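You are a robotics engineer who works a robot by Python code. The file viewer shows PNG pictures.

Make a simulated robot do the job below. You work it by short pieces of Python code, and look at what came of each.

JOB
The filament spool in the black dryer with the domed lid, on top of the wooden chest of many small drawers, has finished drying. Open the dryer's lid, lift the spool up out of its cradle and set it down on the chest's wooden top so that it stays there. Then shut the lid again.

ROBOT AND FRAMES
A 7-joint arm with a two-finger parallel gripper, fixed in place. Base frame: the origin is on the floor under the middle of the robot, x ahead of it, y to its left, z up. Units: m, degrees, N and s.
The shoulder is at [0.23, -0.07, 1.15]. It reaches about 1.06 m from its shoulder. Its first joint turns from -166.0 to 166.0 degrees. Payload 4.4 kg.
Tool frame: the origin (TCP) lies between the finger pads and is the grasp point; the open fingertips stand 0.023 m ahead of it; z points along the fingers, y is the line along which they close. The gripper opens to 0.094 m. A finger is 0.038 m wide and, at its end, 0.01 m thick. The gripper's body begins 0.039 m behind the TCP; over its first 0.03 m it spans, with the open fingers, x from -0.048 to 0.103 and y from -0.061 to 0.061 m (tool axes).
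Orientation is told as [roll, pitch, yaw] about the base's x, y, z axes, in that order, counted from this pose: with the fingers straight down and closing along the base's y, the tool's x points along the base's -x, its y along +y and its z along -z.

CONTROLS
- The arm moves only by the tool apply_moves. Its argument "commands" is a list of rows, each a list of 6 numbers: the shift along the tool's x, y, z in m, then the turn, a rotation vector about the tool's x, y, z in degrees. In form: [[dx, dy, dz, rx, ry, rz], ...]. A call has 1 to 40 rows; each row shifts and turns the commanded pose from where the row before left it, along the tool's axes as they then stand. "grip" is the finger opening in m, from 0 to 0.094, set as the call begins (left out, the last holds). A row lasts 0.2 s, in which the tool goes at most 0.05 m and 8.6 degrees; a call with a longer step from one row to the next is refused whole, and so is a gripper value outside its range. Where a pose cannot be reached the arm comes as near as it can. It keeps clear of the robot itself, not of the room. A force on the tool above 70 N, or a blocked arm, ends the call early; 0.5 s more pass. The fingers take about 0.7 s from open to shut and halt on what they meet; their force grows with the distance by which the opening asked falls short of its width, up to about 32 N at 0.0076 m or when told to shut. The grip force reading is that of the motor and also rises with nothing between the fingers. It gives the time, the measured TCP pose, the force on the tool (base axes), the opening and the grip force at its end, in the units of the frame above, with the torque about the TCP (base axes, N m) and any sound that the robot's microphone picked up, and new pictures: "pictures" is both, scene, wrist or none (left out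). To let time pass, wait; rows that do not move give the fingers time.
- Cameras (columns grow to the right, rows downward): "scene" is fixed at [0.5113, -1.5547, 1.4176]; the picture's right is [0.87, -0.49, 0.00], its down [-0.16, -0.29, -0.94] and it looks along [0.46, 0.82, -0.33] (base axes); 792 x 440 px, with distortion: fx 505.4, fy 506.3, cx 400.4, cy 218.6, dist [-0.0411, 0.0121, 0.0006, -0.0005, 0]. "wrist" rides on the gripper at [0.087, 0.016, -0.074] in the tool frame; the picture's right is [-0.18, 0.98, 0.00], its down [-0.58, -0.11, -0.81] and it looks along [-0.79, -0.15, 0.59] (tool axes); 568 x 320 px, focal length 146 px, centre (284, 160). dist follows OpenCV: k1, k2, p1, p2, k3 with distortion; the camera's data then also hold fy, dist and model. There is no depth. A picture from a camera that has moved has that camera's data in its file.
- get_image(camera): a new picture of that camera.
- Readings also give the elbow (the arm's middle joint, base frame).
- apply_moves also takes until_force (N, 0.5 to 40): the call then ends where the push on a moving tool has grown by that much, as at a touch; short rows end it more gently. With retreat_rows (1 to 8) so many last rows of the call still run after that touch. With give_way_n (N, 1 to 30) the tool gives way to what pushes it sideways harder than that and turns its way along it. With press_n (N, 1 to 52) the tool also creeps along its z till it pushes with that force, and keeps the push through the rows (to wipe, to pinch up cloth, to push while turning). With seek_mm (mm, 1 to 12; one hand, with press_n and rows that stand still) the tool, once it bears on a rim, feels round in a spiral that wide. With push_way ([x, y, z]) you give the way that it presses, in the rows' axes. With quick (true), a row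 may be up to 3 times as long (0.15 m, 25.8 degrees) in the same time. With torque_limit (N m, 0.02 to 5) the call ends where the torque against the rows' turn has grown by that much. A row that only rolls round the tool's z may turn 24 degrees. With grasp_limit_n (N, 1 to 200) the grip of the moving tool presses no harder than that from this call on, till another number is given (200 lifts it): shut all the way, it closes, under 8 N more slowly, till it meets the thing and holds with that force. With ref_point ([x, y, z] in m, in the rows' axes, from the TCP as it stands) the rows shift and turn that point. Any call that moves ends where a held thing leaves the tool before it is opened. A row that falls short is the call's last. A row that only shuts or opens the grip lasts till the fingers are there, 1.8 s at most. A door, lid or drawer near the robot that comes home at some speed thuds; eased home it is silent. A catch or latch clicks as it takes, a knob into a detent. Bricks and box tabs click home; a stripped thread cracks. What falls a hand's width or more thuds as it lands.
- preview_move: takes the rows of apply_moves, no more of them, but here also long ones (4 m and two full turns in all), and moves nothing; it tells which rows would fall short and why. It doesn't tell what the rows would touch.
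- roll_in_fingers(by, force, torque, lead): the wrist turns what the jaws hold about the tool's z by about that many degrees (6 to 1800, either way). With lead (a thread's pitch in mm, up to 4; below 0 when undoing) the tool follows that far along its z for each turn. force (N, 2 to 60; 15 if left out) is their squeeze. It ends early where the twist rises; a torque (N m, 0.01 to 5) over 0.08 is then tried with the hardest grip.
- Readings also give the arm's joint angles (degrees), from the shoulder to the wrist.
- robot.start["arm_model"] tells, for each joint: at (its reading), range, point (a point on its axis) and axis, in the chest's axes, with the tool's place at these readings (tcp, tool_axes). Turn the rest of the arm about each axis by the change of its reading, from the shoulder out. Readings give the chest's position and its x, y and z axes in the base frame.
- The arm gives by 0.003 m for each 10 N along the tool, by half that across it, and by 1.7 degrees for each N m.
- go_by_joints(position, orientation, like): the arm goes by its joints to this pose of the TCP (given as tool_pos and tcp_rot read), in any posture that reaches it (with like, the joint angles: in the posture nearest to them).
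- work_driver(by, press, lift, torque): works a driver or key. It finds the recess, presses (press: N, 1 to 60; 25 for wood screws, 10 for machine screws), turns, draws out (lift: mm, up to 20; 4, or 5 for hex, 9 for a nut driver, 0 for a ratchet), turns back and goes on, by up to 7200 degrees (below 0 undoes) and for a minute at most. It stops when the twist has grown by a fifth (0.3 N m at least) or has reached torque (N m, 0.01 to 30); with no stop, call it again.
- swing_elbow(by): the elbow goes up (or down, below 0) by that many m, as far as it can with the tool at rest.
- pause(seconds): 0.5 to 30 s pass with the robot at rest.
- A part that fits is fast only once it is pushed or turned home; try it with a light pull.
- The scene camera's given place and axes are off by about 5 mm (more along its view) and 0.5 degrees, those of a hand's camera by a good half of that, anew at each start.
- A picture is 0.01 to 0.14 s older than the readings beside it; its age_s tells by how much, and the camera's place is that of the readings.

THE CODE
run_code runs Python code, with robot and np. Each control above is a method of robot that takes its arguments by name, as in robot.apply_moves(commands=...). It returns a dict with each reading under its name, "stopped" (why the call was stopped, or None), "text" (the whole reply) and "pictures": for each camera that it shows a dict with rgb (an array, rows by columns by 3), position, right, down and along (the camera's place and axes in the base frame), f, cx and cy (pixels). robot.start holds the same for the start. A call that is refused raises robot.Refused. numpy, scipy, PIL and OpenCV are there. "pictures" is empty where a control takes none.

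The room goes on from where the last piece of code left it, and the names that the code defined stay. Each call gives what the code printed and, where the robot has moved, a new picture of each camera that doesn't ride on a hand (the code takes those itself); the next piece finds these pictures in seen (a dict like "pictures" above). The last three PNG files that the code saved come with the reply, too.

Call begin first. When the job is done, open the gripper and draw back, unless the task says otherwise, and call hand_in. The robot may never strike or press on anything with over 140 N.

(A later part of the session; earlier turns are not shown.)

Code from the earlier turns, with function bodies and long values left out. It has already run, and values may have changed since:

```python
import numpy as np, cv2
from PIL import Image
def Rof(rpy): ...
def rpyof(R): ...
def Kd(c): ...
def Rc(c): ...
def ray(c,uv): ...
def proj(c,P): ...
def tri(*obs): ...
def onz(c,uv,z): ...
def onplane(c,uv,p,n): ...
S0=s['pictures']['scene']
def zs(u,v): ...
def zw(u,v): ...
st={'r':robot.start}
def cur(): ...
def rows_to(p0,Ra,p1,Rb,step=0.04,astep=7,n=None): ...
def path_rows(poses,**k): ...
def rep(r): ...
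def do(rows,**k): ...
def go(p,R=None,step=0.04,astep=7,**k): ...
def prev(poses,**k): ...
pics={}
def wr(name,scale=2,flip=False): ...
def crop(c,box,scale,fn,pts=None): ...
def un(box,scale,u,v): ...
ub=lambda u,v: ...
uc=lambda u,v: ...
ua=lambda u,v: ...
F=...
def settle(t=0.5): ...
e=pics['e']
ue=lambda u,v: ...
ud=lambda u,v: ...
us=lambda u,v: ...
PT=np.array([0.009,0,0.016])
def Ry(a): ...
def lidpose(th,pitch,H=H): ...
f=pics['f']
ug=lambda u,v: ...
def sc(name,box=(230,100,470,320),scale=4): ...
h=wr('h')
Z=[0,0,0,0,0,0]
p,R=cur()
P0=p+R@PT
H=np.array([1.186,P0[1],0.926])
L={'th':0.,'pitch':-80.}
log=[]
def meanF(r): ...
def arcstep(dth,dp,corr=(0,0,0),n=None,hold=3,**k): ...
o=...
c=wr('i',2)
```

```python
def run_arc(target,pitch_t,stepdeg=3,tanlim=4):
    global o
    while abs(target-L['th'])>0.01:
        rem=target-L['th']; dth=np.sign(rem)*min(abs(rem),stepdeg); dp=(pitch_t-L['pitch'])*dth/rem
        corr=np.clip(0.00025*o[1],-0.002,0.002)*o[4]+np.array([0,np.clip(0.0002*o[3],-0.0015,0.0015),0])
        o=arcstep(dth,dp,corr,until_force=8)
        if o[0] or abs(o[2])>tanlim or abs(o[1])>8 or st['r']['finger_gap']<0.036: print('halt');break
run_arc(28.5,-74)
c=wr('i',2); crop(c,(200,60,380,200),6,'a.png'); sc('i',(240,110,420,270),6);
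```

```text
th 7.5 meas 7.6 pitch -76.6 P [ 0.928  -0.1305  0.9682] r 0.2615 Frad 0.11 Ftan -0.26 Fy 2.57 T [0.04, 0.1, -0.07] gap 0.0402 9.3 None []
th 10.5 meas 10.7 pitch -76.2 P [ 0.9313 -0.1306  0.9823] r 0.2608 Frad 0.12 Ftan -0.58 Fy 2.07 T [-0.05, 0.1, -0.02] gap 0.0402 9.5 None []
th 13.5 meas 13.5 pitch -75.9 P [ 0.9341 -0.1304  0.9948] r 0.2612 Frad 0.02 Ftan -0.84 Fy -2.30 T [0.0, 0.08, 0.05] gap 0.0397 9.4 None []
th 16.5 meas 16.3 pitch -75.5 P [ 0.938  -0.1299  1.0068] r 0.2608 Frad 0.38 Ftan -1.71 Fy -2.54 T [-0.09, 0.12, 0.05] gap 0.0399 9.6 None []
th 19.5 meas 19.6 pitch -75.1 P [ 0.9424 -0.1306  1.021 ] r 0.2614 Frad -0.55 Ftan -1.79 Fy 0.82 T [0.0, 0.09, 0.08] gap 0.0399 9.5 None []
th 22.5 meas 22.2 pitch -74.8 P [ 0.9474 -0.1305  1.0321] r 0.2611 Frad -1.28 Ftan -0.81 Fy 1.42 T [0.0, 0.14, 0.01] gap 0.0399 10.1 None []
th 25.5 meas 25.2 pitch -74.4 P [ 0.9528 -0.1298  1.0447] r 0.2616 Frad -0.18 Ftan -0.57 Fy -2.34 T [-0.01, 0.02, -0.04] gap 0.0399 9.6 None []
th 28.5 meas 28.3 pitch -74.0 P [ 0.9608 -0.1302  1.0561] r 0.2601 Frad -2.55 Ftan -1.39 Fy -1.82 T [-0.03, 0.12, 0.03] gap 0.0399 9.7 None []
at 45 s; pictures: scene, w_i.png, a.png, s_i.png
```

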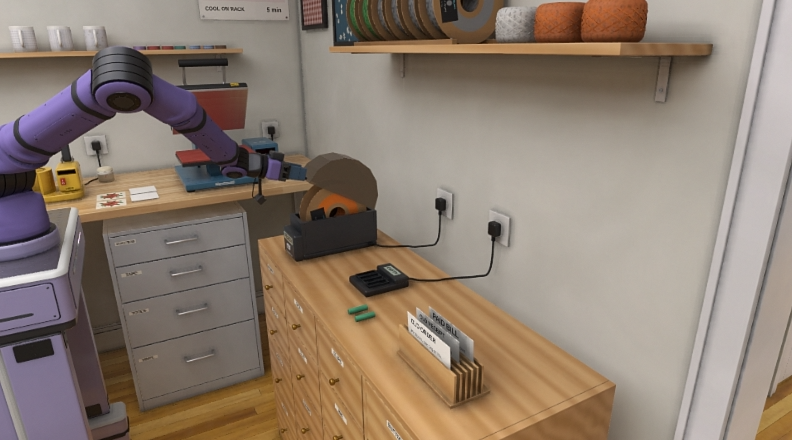

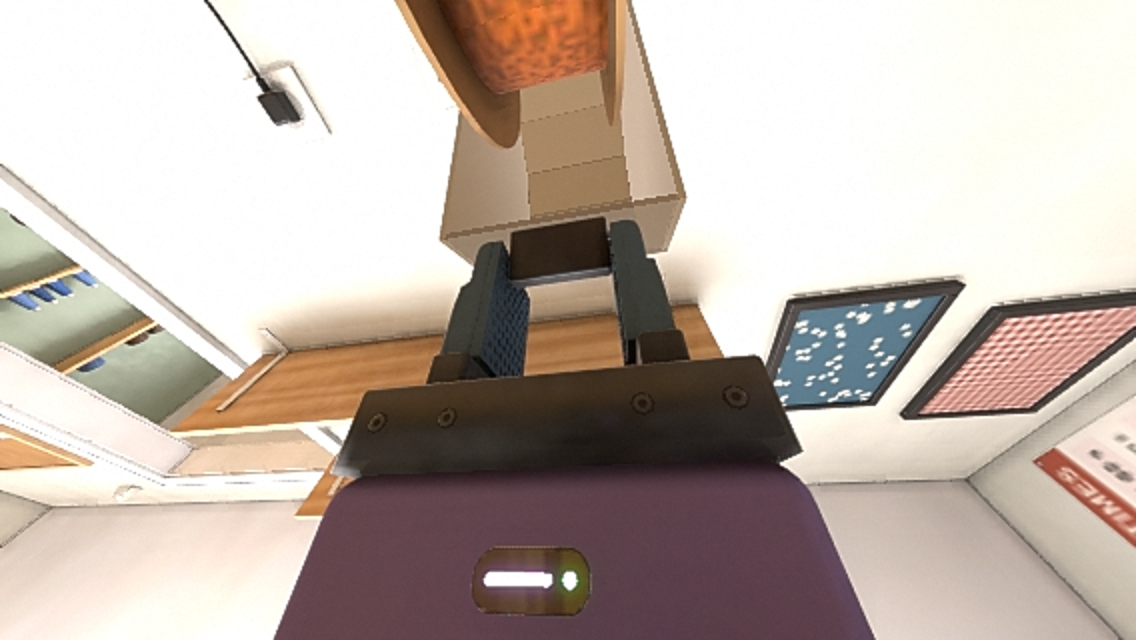

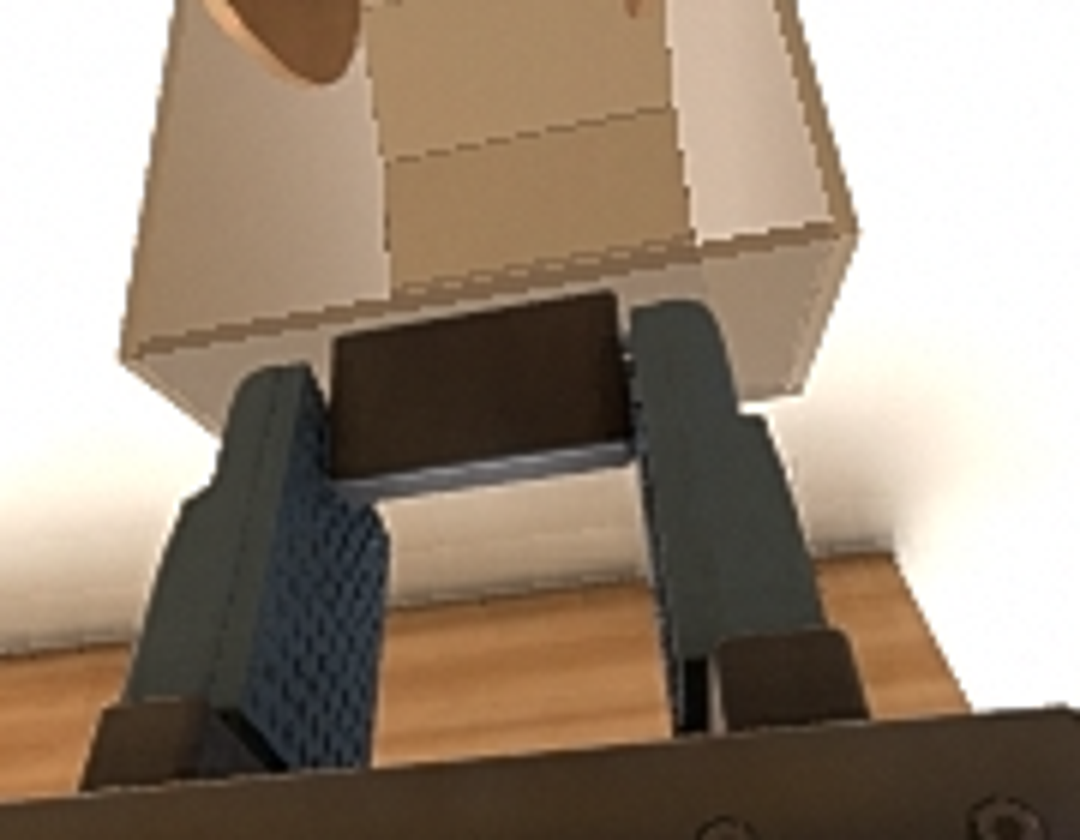

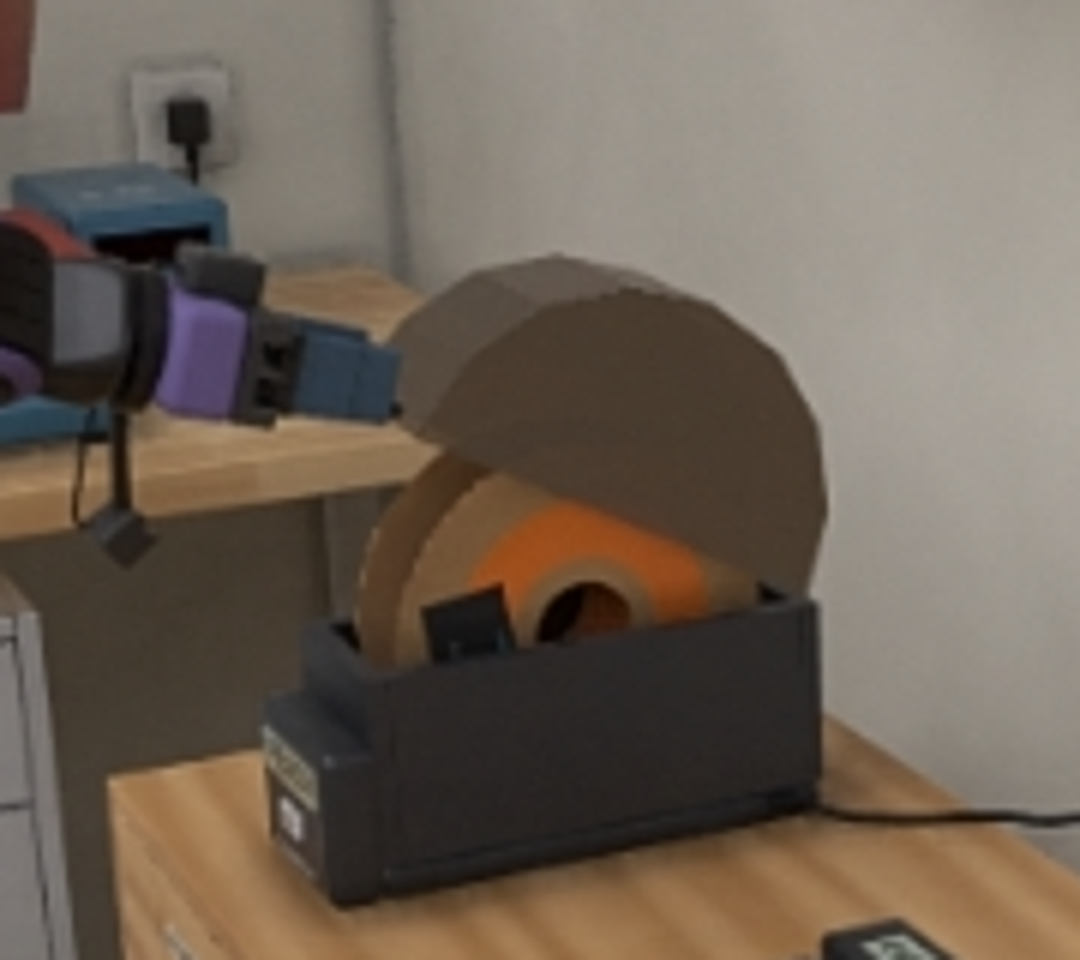

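```python
pics['o28']=pics['i']
run_arc(46.5,-70); wr('o46')
run_arc(64.5,-68)
c=wr('o64',2); crop(c,(200,60,380,200),6,'a.png'); sc('i',(260,90,440,270),5);
```

```text
th 31.5 meas 31.2 pitch -73.3 P [ 0.9673 -0.1296  1.0676] r 0.2606 Frad 3.63 Ftan -1.10 Fy 1.77 T [0.04, 0.13, -0.01] gap 0.0399 9.9 None []
th 34.5 meas 34.4 pitch -72.7 P [ 0.9747 -0.1305  1.0802] r 0.2615 Frad -2.97 Ftan -1.19 Fy 0.89 T [-0.05, 0.07, -0.06] gap 0.0399 9.3 None []
th 37.5 meas 37.2 pitch -72.0 P [ 0.9831 -0.1299  1.0898] r 0.2607 Frad 3.55 Ftan -1.19 Fy 0.29 T [0.05, 0.09, 0.01] gap 0.0399 9.4 None []
th 40.5 meas 40.3 pitch -71.3 P [ 0.9921 -0.1297  1.1011] r 0.2612 Frad -3.06 Ftan -1.15 Fy 1.68 T [-0.04, 0.11, 0.02] gap 0.0399 9.6 None []
th 43.5 meas 43.1 pitch -70.7 P [ 1.001  -0.1298  1.1097] r 0.2608 Frad 1.74 Ftan -0.84 Fy 3.60 T [0.14, 0.13, 0.01] gap 0.04 9.4 None []
th 46.5 meas 46.2 pitch -70.0 P [ 1.0119 -0.1305  1.1192] r 0.2601 Frad -0.09 Ftan -1.41 Fy 0.10 T [0.03, 0.11, -0.03] gap 0.0397 9.7 None []
th 49.5 meas 49.1 pitch -69.7 P [ 1.0216 -0.13    1.1279] r 0.2604 Frad 1.89 Ftan -0.59 Fy -2.56 T [-0.01, 0.16, 0.02] gap 0.0397 9.8 None []
th 52.5 meas 52.7 pitch -69.3 P [ 1.0347 -0.1306  1.1375] r 0.2601 Frad -4.94 Ftan -1.19 Fy -1.64 T [-0.03, 0.17, -0.03] gap 0.0397 9.3 None []
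th 55.5 meas 55.7 pitch -69.0 P [ 1.0462 -0.129   1.1446] r 0.2595 Frad 1.14 Ftan -0.22 Fy 0.07 T [-0.03, 0.04, 0.02] gap 0.0397 9.8 None []
th 58.5 meas 58.5 pitch -68.7 P [ 1.0566 -0.1299  1.1519] r 0.2604 Frad -2.38 Ftan -0.75 Fy 1.58 T [0.02, 0.08, 0.01] gap 0.0397 9.7 None []
th 61.5 meas 61.5 pitch -68.3 P [ 1.0693 -0.1312  1.1576] r 0.2594 Frad 0.02 Ftan -0.46 Fy -0.64 T [0.0, 0.1, -0.03] gap 0.0397 10.0 None []
th 64.5 meas 64.2 pitch -68.0 P [ 1.0802 -0.13    1.163 ] r 0.2596 Frad -0.96 Ftan -0.96 Fy 0.18 T [0.03, 0.16, 0.0] gap 0.0397 9.5 None []
at 65 s; pictures: scene, w_o64.png, a.png, s_i.png
```

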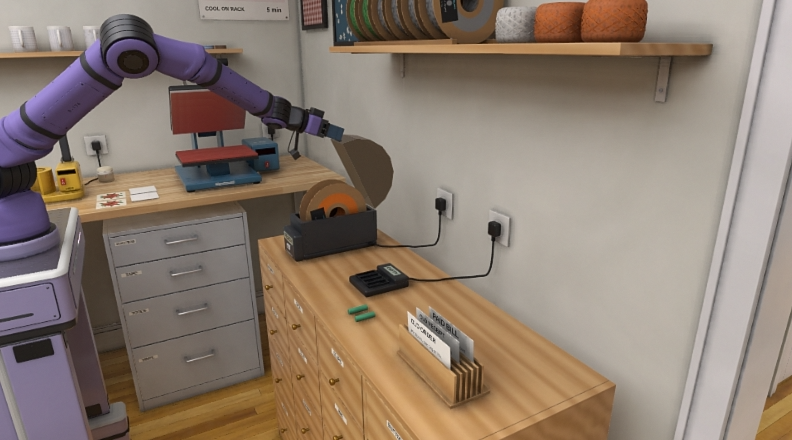

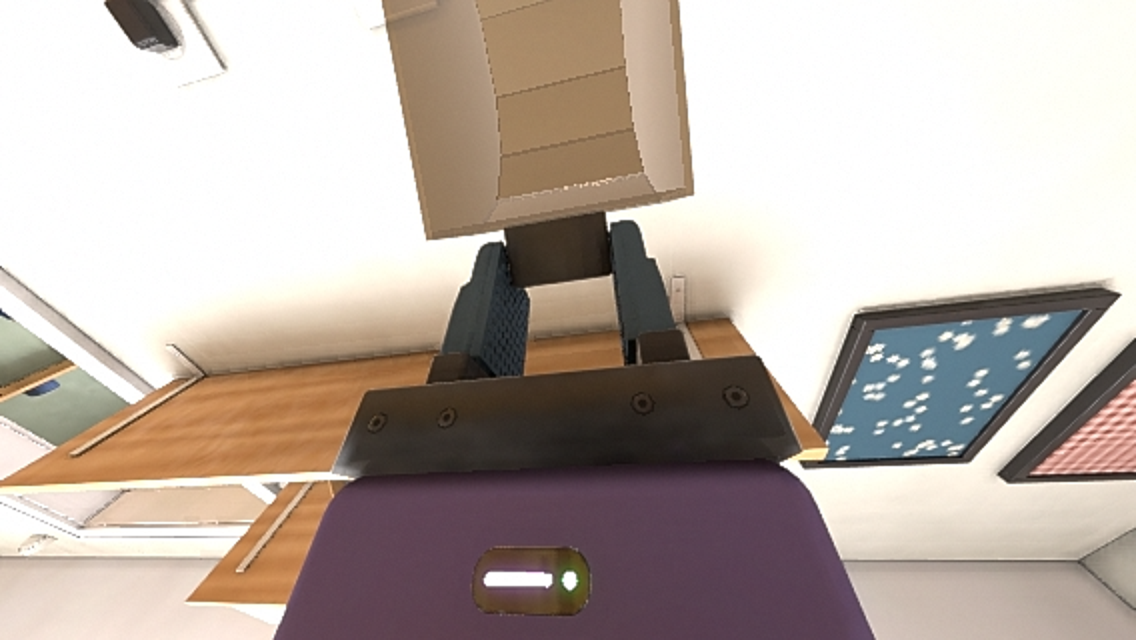

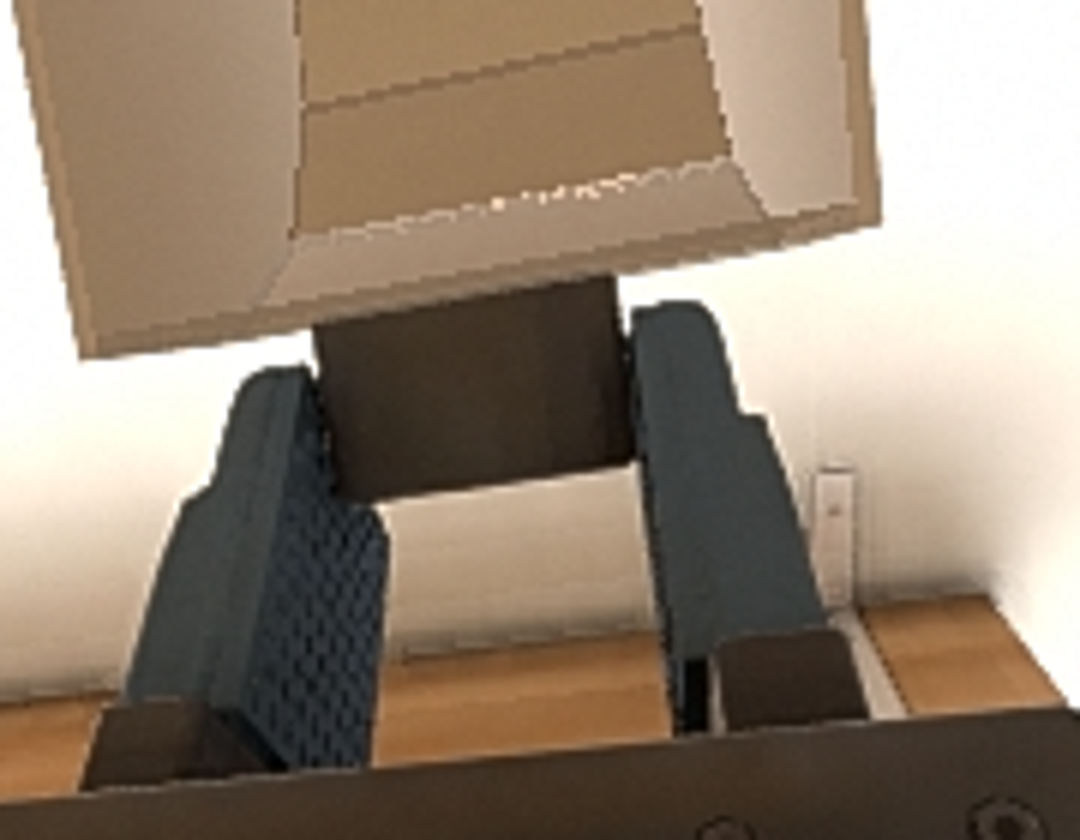

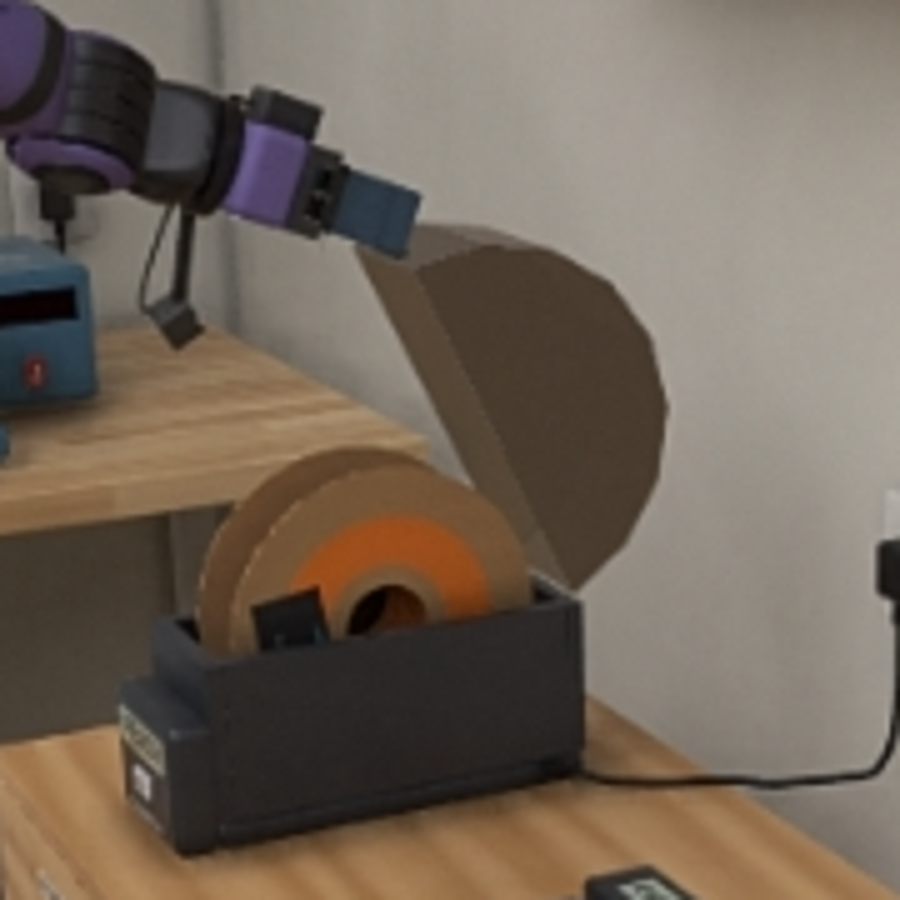

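```python
run_arc(85.5,-68,tanlim=3)
run_arc(95.5,-72,stepdeg=2,tanlim=2.5)
c=wr('o95',2); crop(c,(200,60,380,200),6,'a.png'); sc('i',(260,90,440,270),5);
```

```text
th 67.5 meas 67.1 pitch -68.0 P [ 1.0925 -0.1306  1.1679] r 0.2594 Frad 1.66 Ftan -1.02 Fy 0.69 T [-0.04, 0.14, 0.01] gap 0.0397 9.4 None []
th 70.5 meas 70.4 pitch -68.0 P [ 1.1066 -0.1297  1.1729] r 0.2594 Frad -0.79 Ftan -0.96 Fy 1.84 T [0.01, 0.15, -0.05] gap 0.0397 9.5 None []
th 73.5 meas 73.3 pitch -68.0 P [ 1.1191 -0.1301  1.1762] r 0.2590 Frad -1.61 Ftan -0.40 Fy 0.69 T [0.04, 0.17, -0.02] gap 0.0397 9.8 None []
th 76.5 meas 76.1 pitch -68.0 P [ 1.1315 -0.1302  1.1796] r 0.2594 Frad -2.21 Ftan -0.65 Fy -2.64 T [-0.02, 0.19, 0.06] gap 0.0397 10.0 None []
th 79.5 meas 78.8 pitch -68.0 P [ 1.1433 -0.1304  1.1818] r 0.2593 Frad 2.39 Ftan -0.42 Fy 0.13 T [-0.07, -0.1, 0.01] gap 0.0397 10.1 stopped in row 2: the force on the tool changed by as much as was asked; the commanded pose now lies on the row's line, as far along as the tool got ["stopped in row 2: the force on the tool changed by as much as was asked; the commanded pose now lies on the row's line, as far along as the tool got"]
halt
th 81.5 meas 80.1 pitch -68.5 P [ 1.1492 -0.1309  1.182 ] r 0.2586 Frad -0.51 Ftan -7.80 Fy -0.17 T [0.08, 0.06, 0.03] gap 0.0397 9.8 None []
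halt
at 76 s; pictures: scene, w_o95.png, a.png, s_i.png
```

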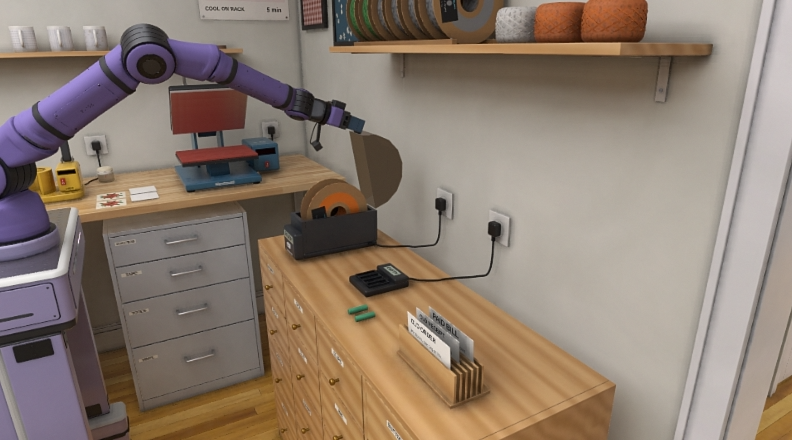

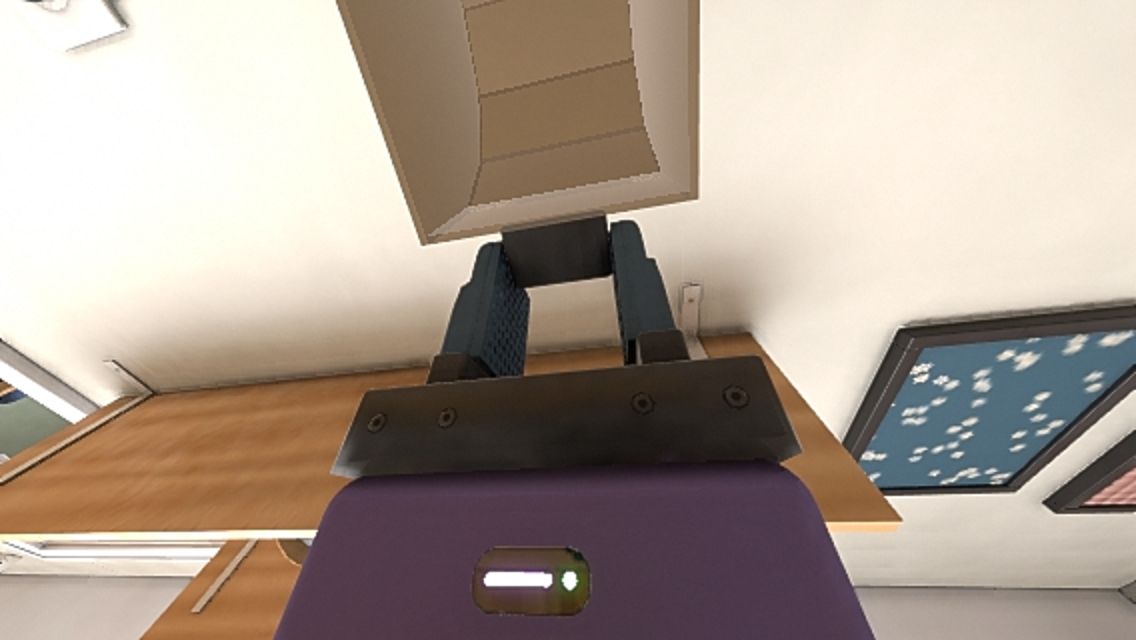

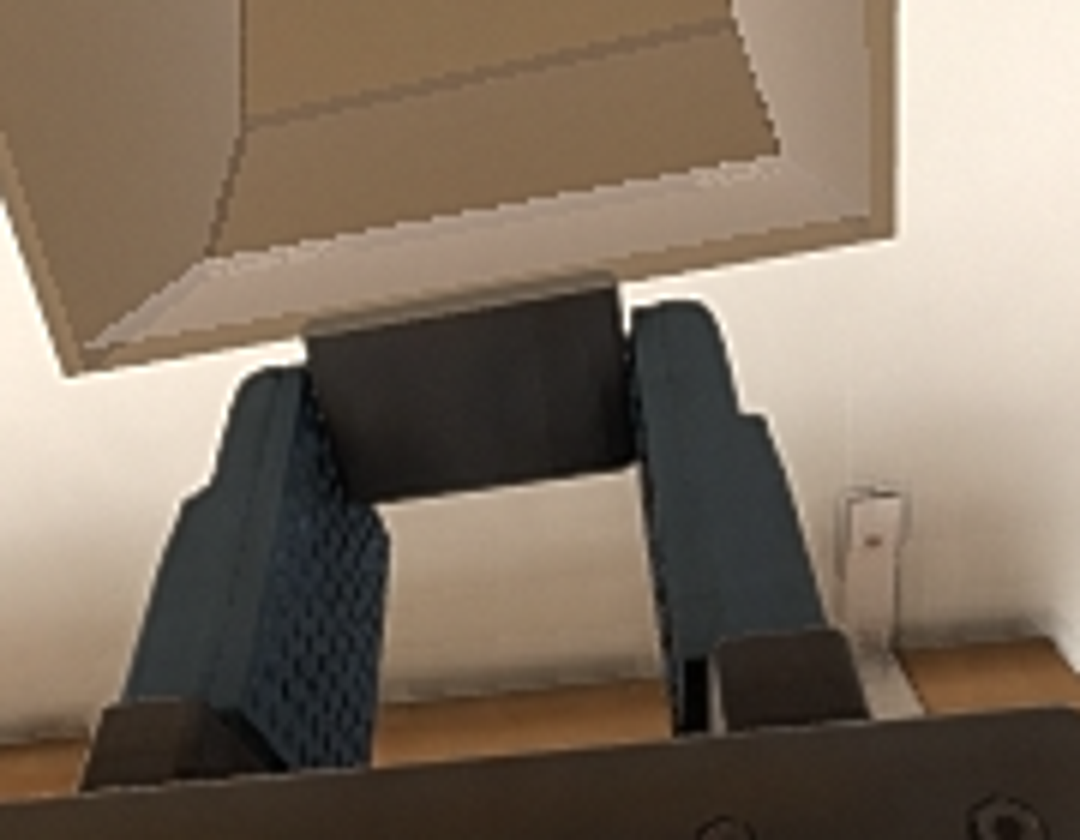

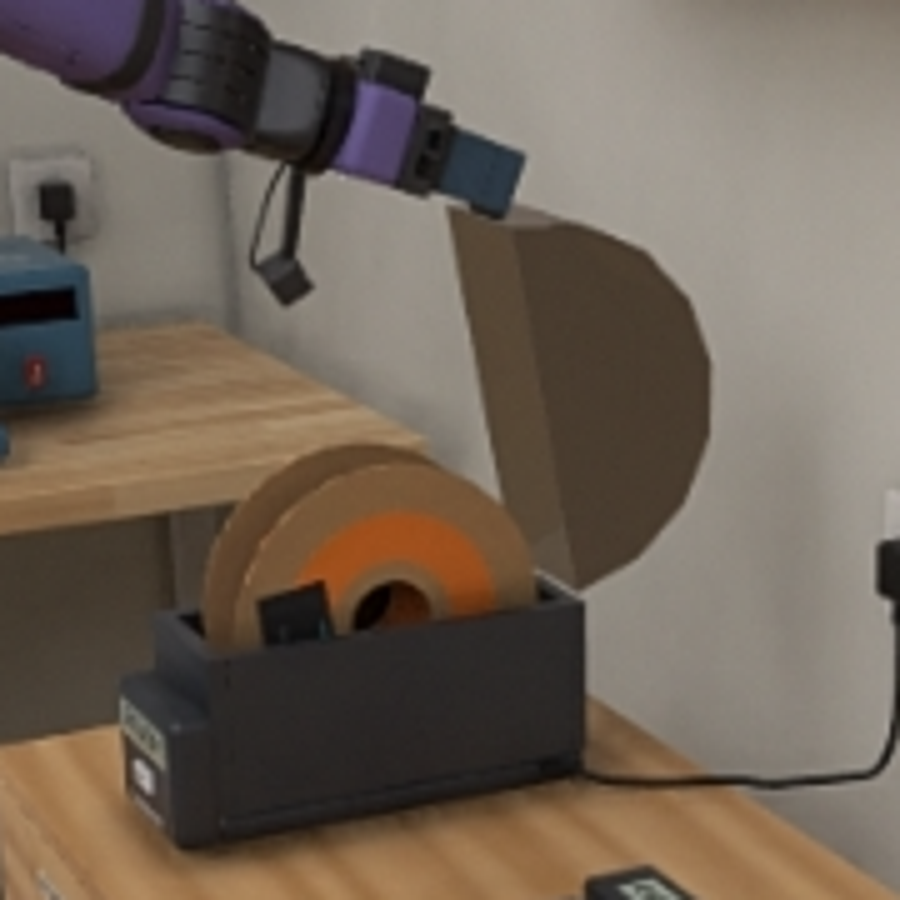

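```python
L['th']=80.1
for i in range(5):
    o=arcstep(-0.7,0,n=3)
    if o[2]>-1.0: break
s2=sc('j',(260,90,440,270),5);
Image.fromarray(np.hstack([np.array(Image.fromarray(x['rgb'][200:270,275:390]).resize((920,560),Image.BICUBIC)) for x in (S0,s2)])).save('a.png')
```

```text
th 79.4 meas 79.8 pitch -68.5 P [ 1.1481 -0.1303  1.1817] r 0.2585 Frad -1.12 Ftan -7.30 Fy -1.23 T [0.06, 0.08, 0.1] gap 0.0397 9.9 None []
th 78.7 meas 79.2 pitch -68.5 P [ 1.1456 -0.132   1.1803] r 0.2575 Frad -0.95 Ftan -3.57 Fy -2.82 T [-0.04, 0.18, 0.19] gap 0.0402 9.7 None []
th 78.0 meas 79.0 pitch -68.5 P [ 1.1445 -0.1308  1.1807] r 0.2581 Frad -2.14 Ftan 0.75 Fy -2.61 T [0.02, -0.02, 0.17] gap 0.0399 9.3 None []
at 80 s; pictures: scene, s_j.png, a.png
```

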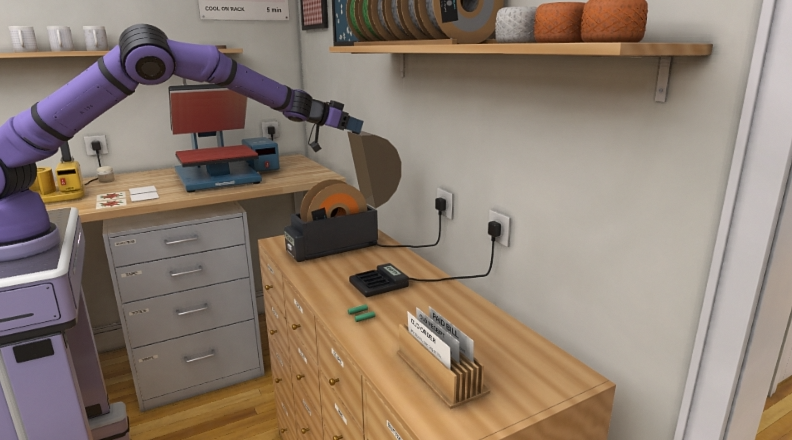

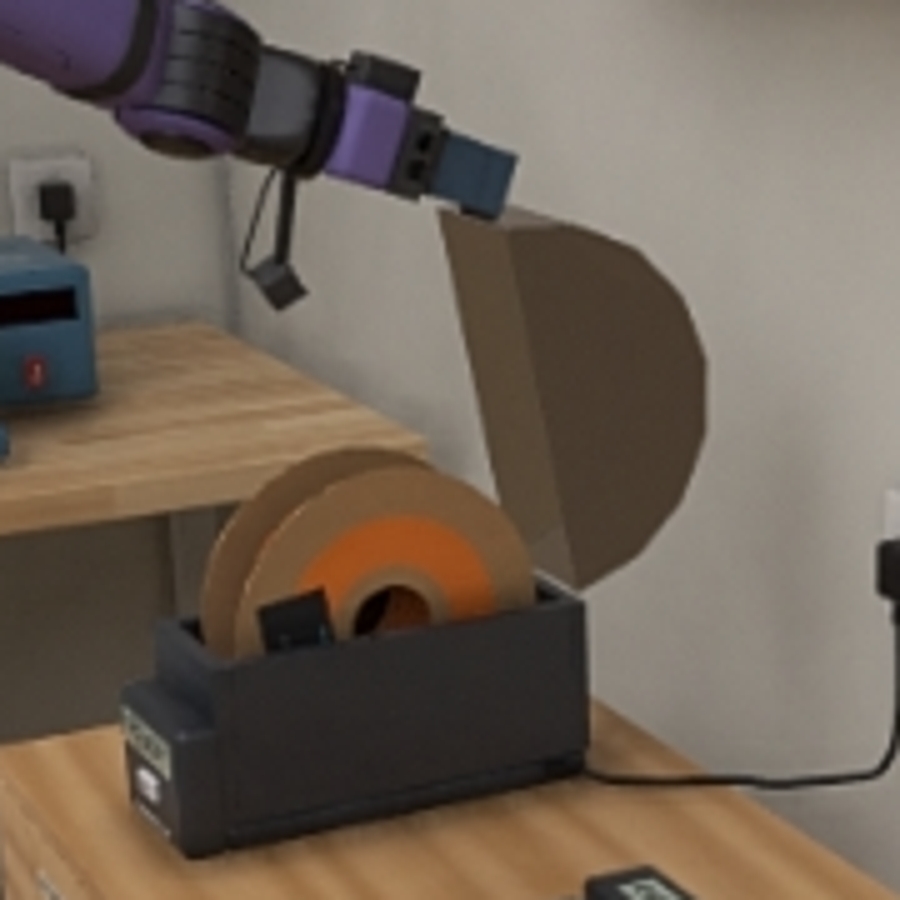

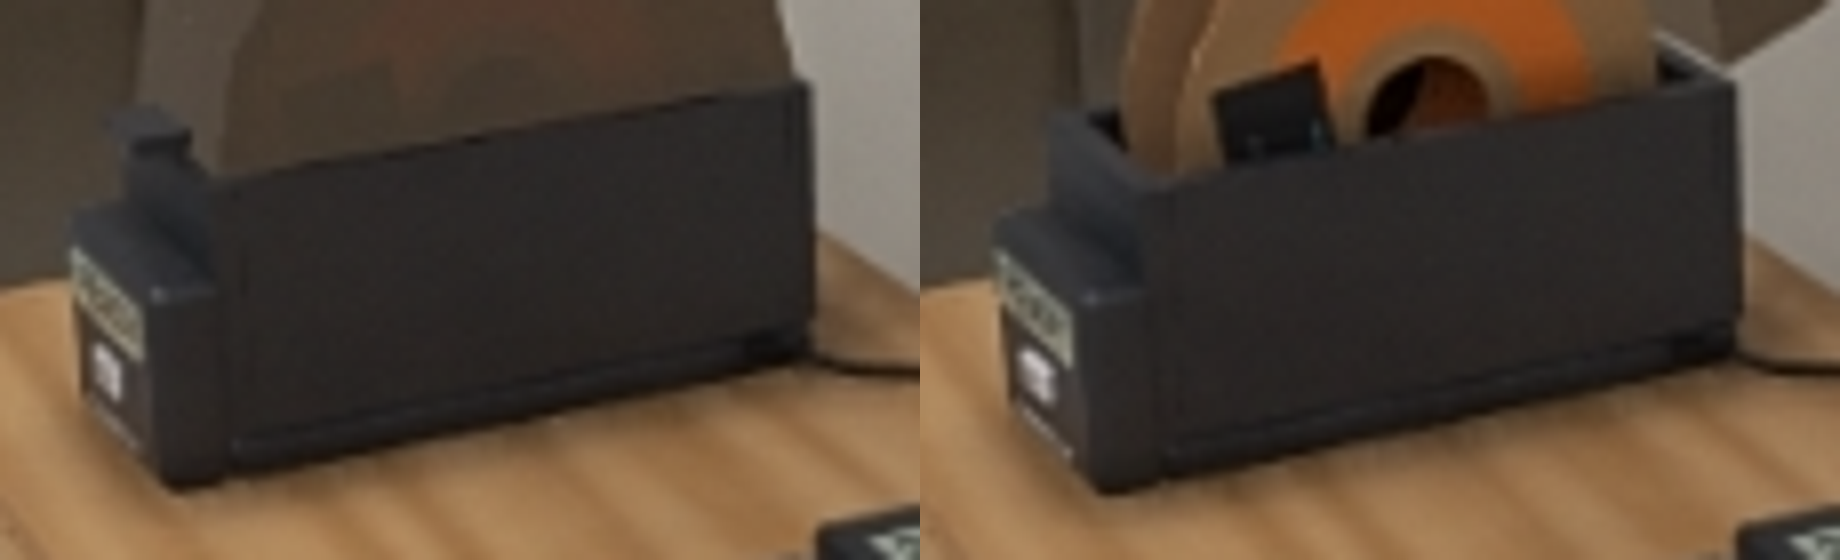

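```python
p_open,R_open=cur(); print(p_open,rpyof(R_open))
w1=wr('open_held')
do([Z]*3,grip=0.05); settle(2)
c=wr('open_rel',2); crop(c,(200,60,380,200),6,'a.png'); sc('k',(260,90,440,270),5);
```

```text
[ 1.1328 -0.1308  1.1949] [  0.2 -68.8  -0.2]
{'stopped': None, 't': 81.4, 'tool_pos': [1.1311, -0.1297, 1.1958], 'tcp_rot': [0.3, -68.7, -0.2], 'ft_force': [0.2, -0.4, -0.6], 'wrist_torque': [0.02, 0.01, -0.01], 'finger_gap': 0.0497, 'grasp_force': 0.0, 'joint angles': [27.7, 52.5, 41.9, 76.2, 43.6, -17.1, -72.3], 'elbow': [0.5883, -0.2269, 1.4098]}
  TEXT: ['mean force: [0.31, -0.45, -0.56]', "joints allow a turn about the tool's z of: [330.0, -320.0]"]
{'stopped': None, 't': 83.4, 'tool_pos': [1.1311, -0.1298, 1.1958], 'tcp_rot': [0.3, -68.7, -0.2], 'ft_force': [0.0, -0.3, 0.2], 'wrist_torque': [0.01, 0.0, 0.06], 'finger_gap': 0.0497, 'grasp_force': 0.0, 'joint angles': [27.7, 52.5, 41.9, 76.2, 43.6, -17.1, -72.3], 'elbow': [0.5883, -0.2269, 1.4098]}
  TEXT: ['mean force: [-0.05, 0.0, -0.1]']
at 83 s; pictures: scene, w_open_rel.png, a.png, s_k.png
```

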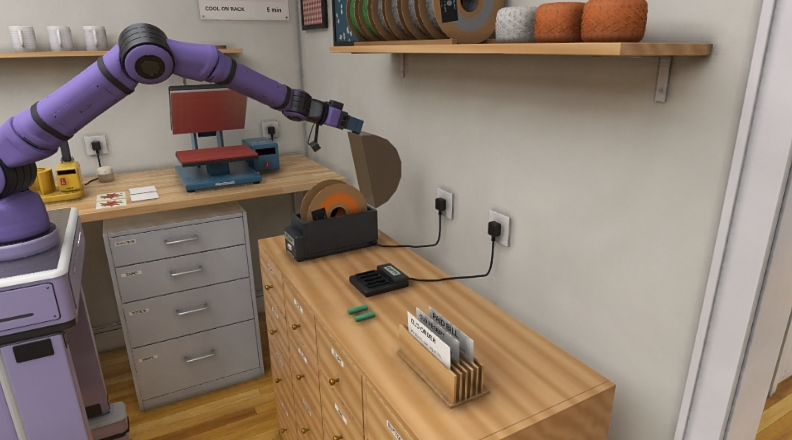

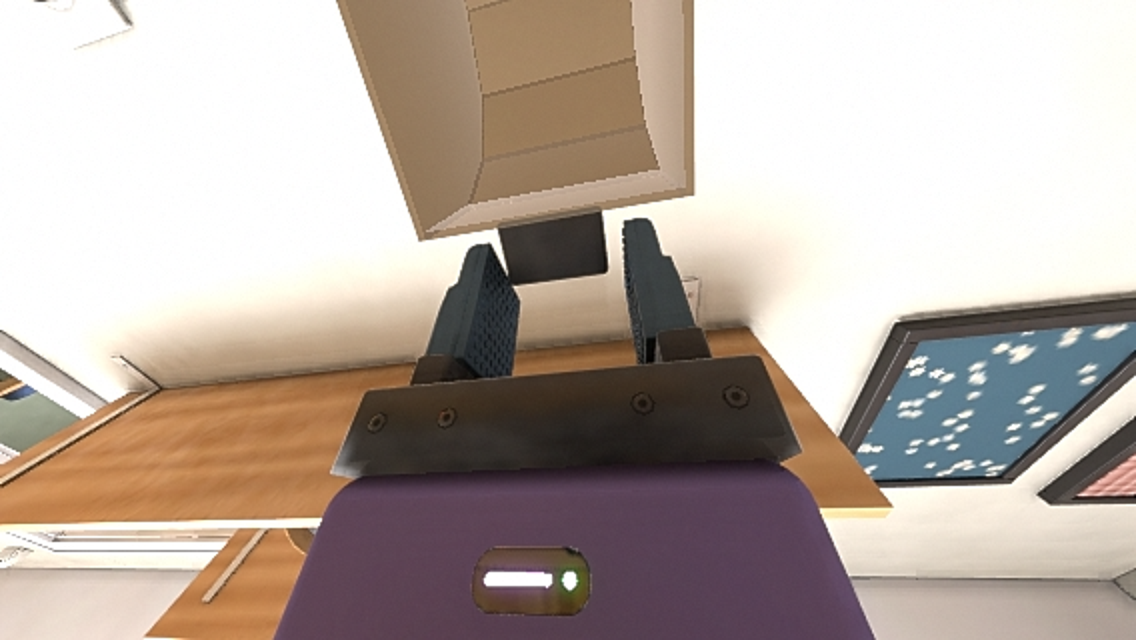

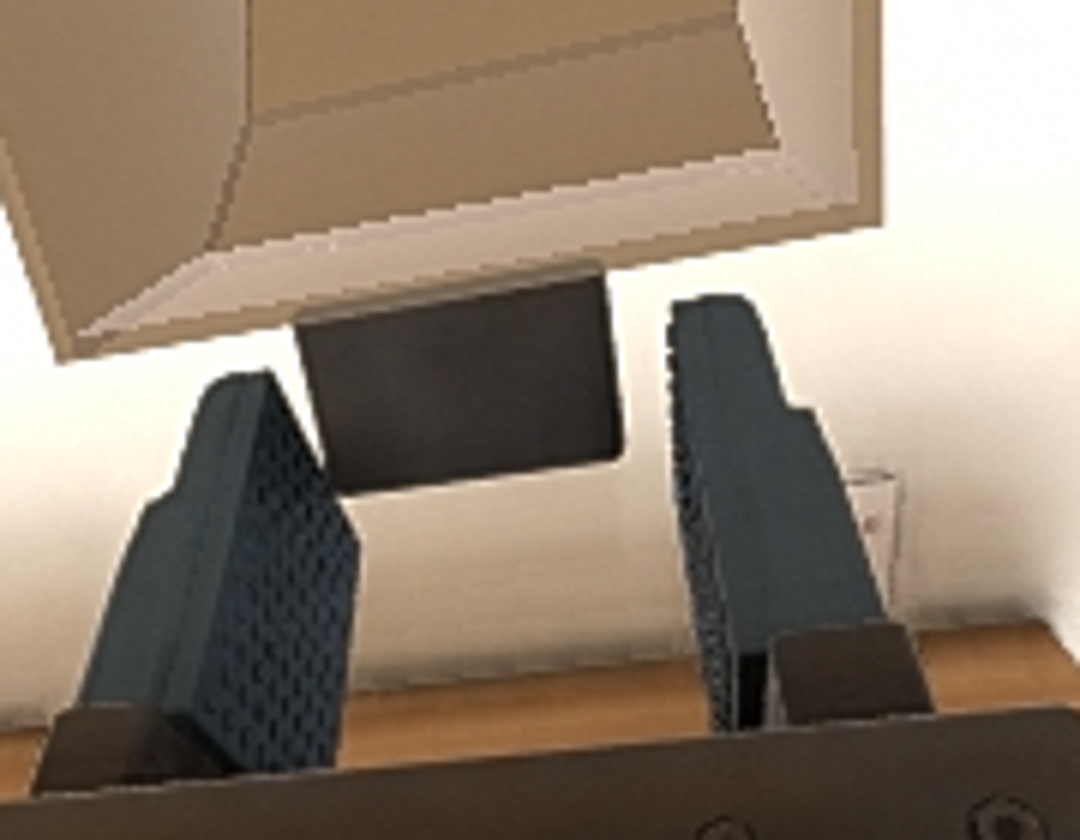

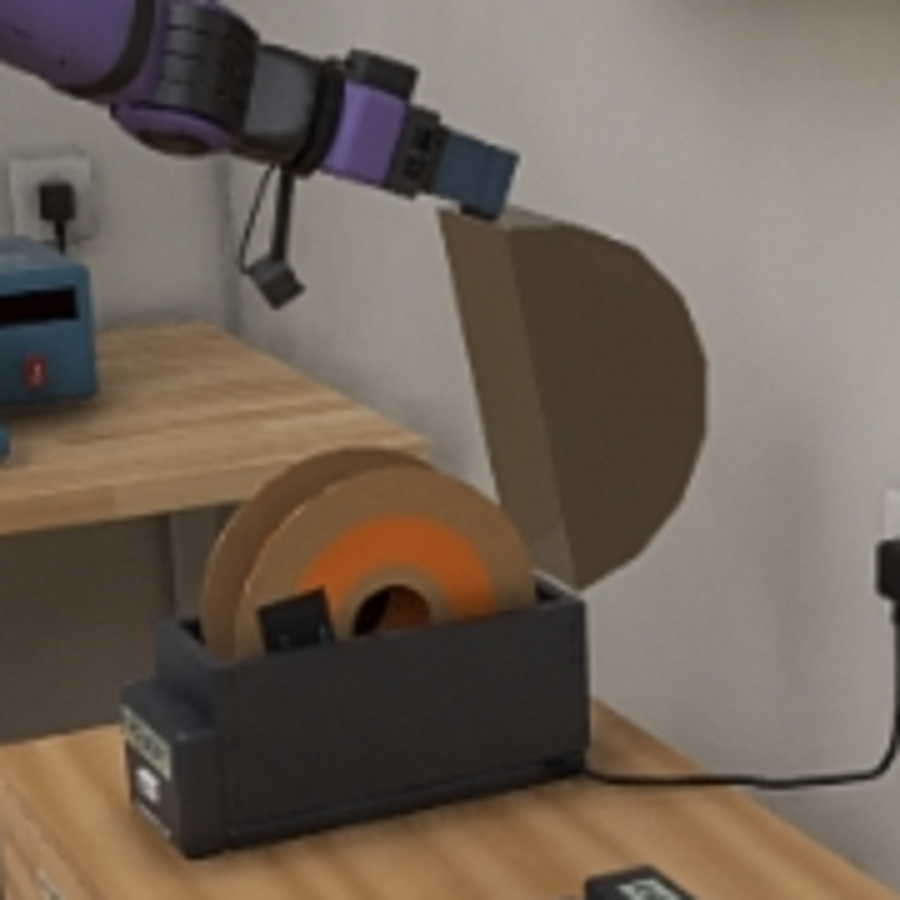

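```python
p,R=cur()
do(path_rows([(p+np.array([-0.05,0,0.02]),None)],step=0.015))
go((0.99,-0.131,1.12),(0,-20,0),step=0.03,astep=5,grip=0.094); settle()
c=wr('sp1',2); crop(c,(210,20,390,200),5,'a.png'); sc('k',(260,90,440,270),5);
```

```text
{'stopped': None, 't': 84.7, 'tool_pos': [1.0827, -0.1307, 1.2151], 'tcp_rot': [0.2, -68.8, -0.2], 'ft_force': [0.4, 0.0, 0.2], 'wrist_torque': [0.01, 0.0, 0.03], 'finger_gap': 0.0497, 'grasp_force': 0.0, 'joint angles': [33.4, 47.7, 46.4, 86.1, 39.1, -20.4, -67.4], 'elbow': [0.5525, -0.2438, 1.4412]}
  TEXT: ["joints allow a turn about the tool's z of: [330.0, -320.0]"]
{'stopped': None, 't': 87.2, 'tool_pos': [0.9885, -0.1303, 1.1215], 'tcp_rot': [-0.2, -19.9, -0.1], 'ft_force': [0.2, 0.1, 0.5], 'wrist_torque': [0.01, 0.01, 0.0], 'finger_gap': 0.0936, 'grasp_force': 0.2, 'joint angles': [34.7, 49.8, 50.6, 83.8, 129.0, -47.6, -151.2], 'elbow': [0.5554, -0.2558, 1.4306]}
  TEXT: ["joints allow a turn about the tool's z of: [340.0, -30.0]"]
{'stopped': None, 't': 87.8, 'tool_pos': [0.9887, -0.1302, 1.1216], 'tcp_rot': [-0.2, -19.9, -0.1], 'ft_force': [0.0, 0.4, -0.4], 'wrist_torque': [0.01, 0.02, 0.01], 'finger_gap': 0.0936, 'grasp_force': 0.0, 'joint angles': [34.7, 49.8, 50.6, 83.8, 129.0, -47.6, -151.2], 'elbow': [0.5595, -0.2541, 1.4292]}
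  TEXT: ['mean force: [-0.01, 0.08, 0.39]']
at 88 s; pictures: scene, w_sp1.png, a.png, s_k.png
```

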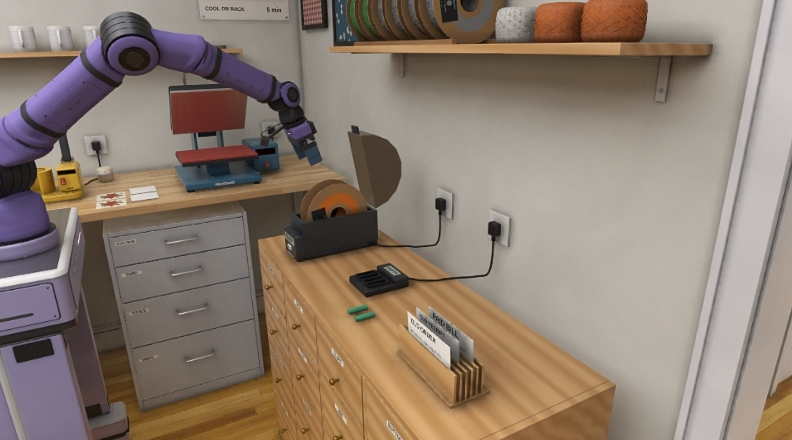

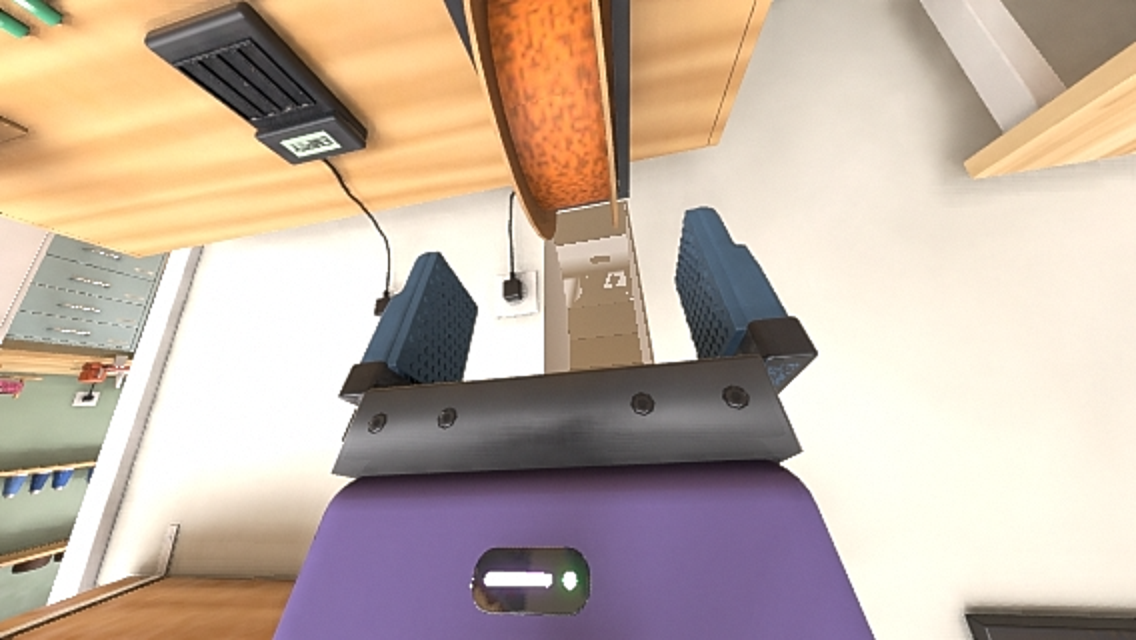

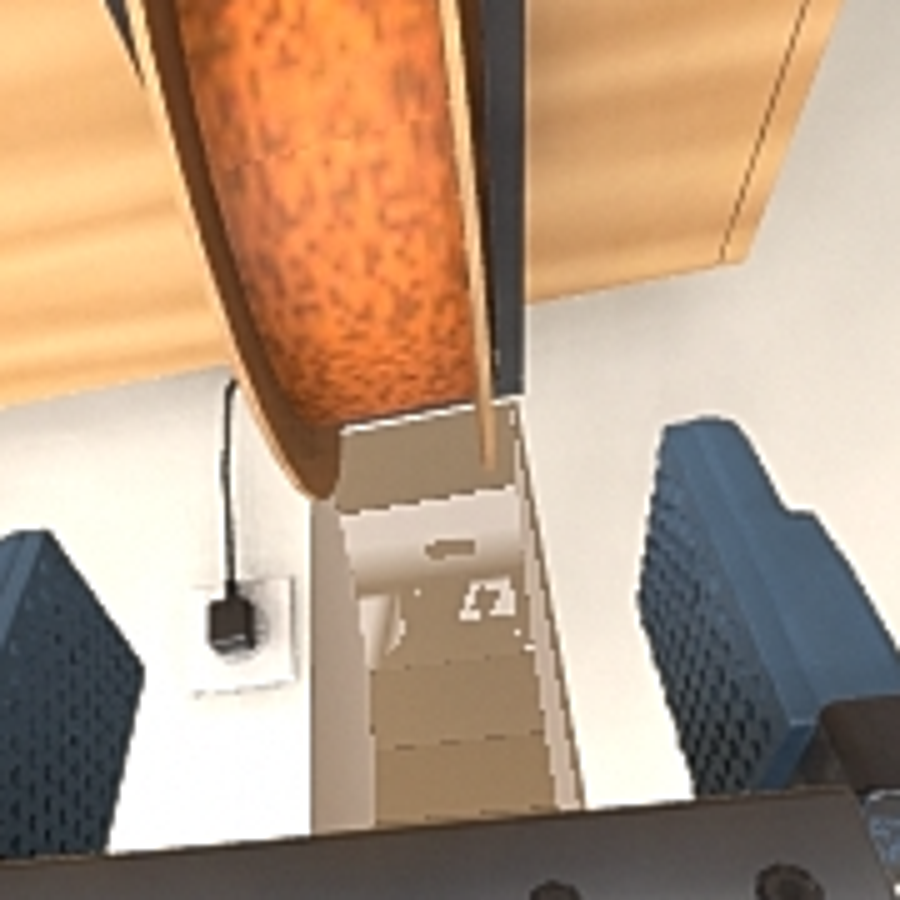

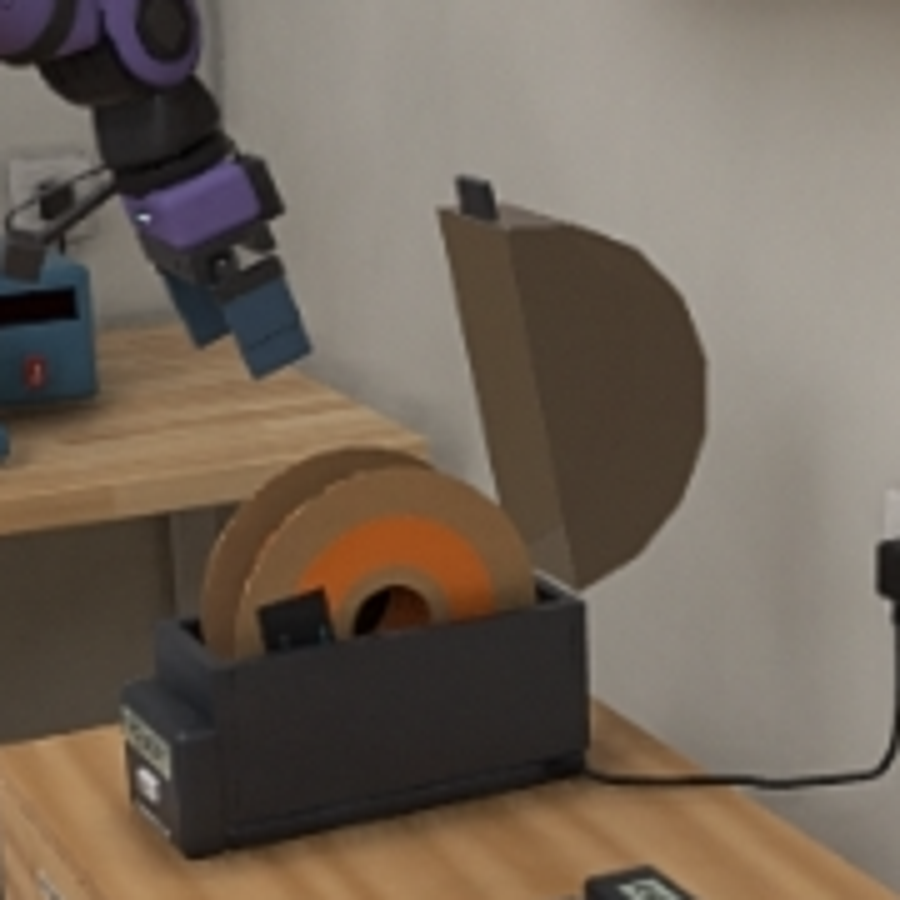

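```python
go((1.0,-0.131,1.10),(0,0,0),step=0.03,astep=5); settle()
c=wr('sp2',2)
sk=pics['sk']
uk=lambda u,v:un((260,90),5,u,v)
pts=np.array([onplane(sk,uk(*uv),(0,-0.163,0),(0,1,0)) for uv in [(235,650),(245,585),(275,530),(325,485),(390,465),(450,472),(500,505),(527,555),(534,600)]])
A=np.c_[2*pts[:,0],2*pts[:,2],np.ones(len(pts))];sol=np.linalg.lstsq(A,pts[:,0]**2+pts[:,2]**2,rcond=None)[0]
print(sol[:2],np.sqrt(sol[2]+sol[0]**2+sol[1]**2))
def circ(C,r,n=48): return np.array([[C[0]+r*np.cos(t),C[1],C[2]+r*np.sin(t)] for t in np.linspace(0,np.pi,n)])
pp=np.vstack([circ((1.063,-0.165,0.922),0.1),circ((1.063,-0.099,0.922),0.1)])
crop(c,(210,0,390,180),5,'a.png',pp); crop(pics['sp1'],(210,0,390,180),5,'b.png',pp)
```

```text
{'stopped': None, 't': 89.1, 'tool_pos': [0.9987, -0.1303, 1.0993], 'tcp_rot': [0.0, 0.2, 0.0], 'ft_force': [0.1, -0.2, 0.0], 'wrist_torque': [-0.02, 0.0, 0.01], 'finger_gap': 0.0936, 'grasp_force': 0.0, 'joint angles': [29.4, 59.3, 52.9, 67.0, 134.4, -74.0, -159.5], 'elbow': [0.6109, -0.2422, 1.3674]}
  TEXT: ["joints allow a turn about the tool's z of: [340.0, -20.0]"]
{'stopped': None, 't': 89.6, 'tool_pos': [0.9989, -0.1302, 1.0993], 'tcp_rot': [0.0, 0.2, 0.0], 'ft_force': [0.3, -0.4, -0.8], 'wrist_torque': [0.02, 0.02, 0.0], 'finger_gap': 0.0936, 'grasp_force': 0.2, 'joint angles': [29.4, 59.3, 52.9, 67.0, 134.4, -73.9, -159.5], 'elbow': [0.6109, -0.2422, 1.3674]}
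  TEXT: ['mean force: [-0.14, 0.03, -0.08]']
[1.0651966  0.91922515] 0.09950161314634548
at 90 s; pictures: scene, w_sp2.png, a.png, b.png
```

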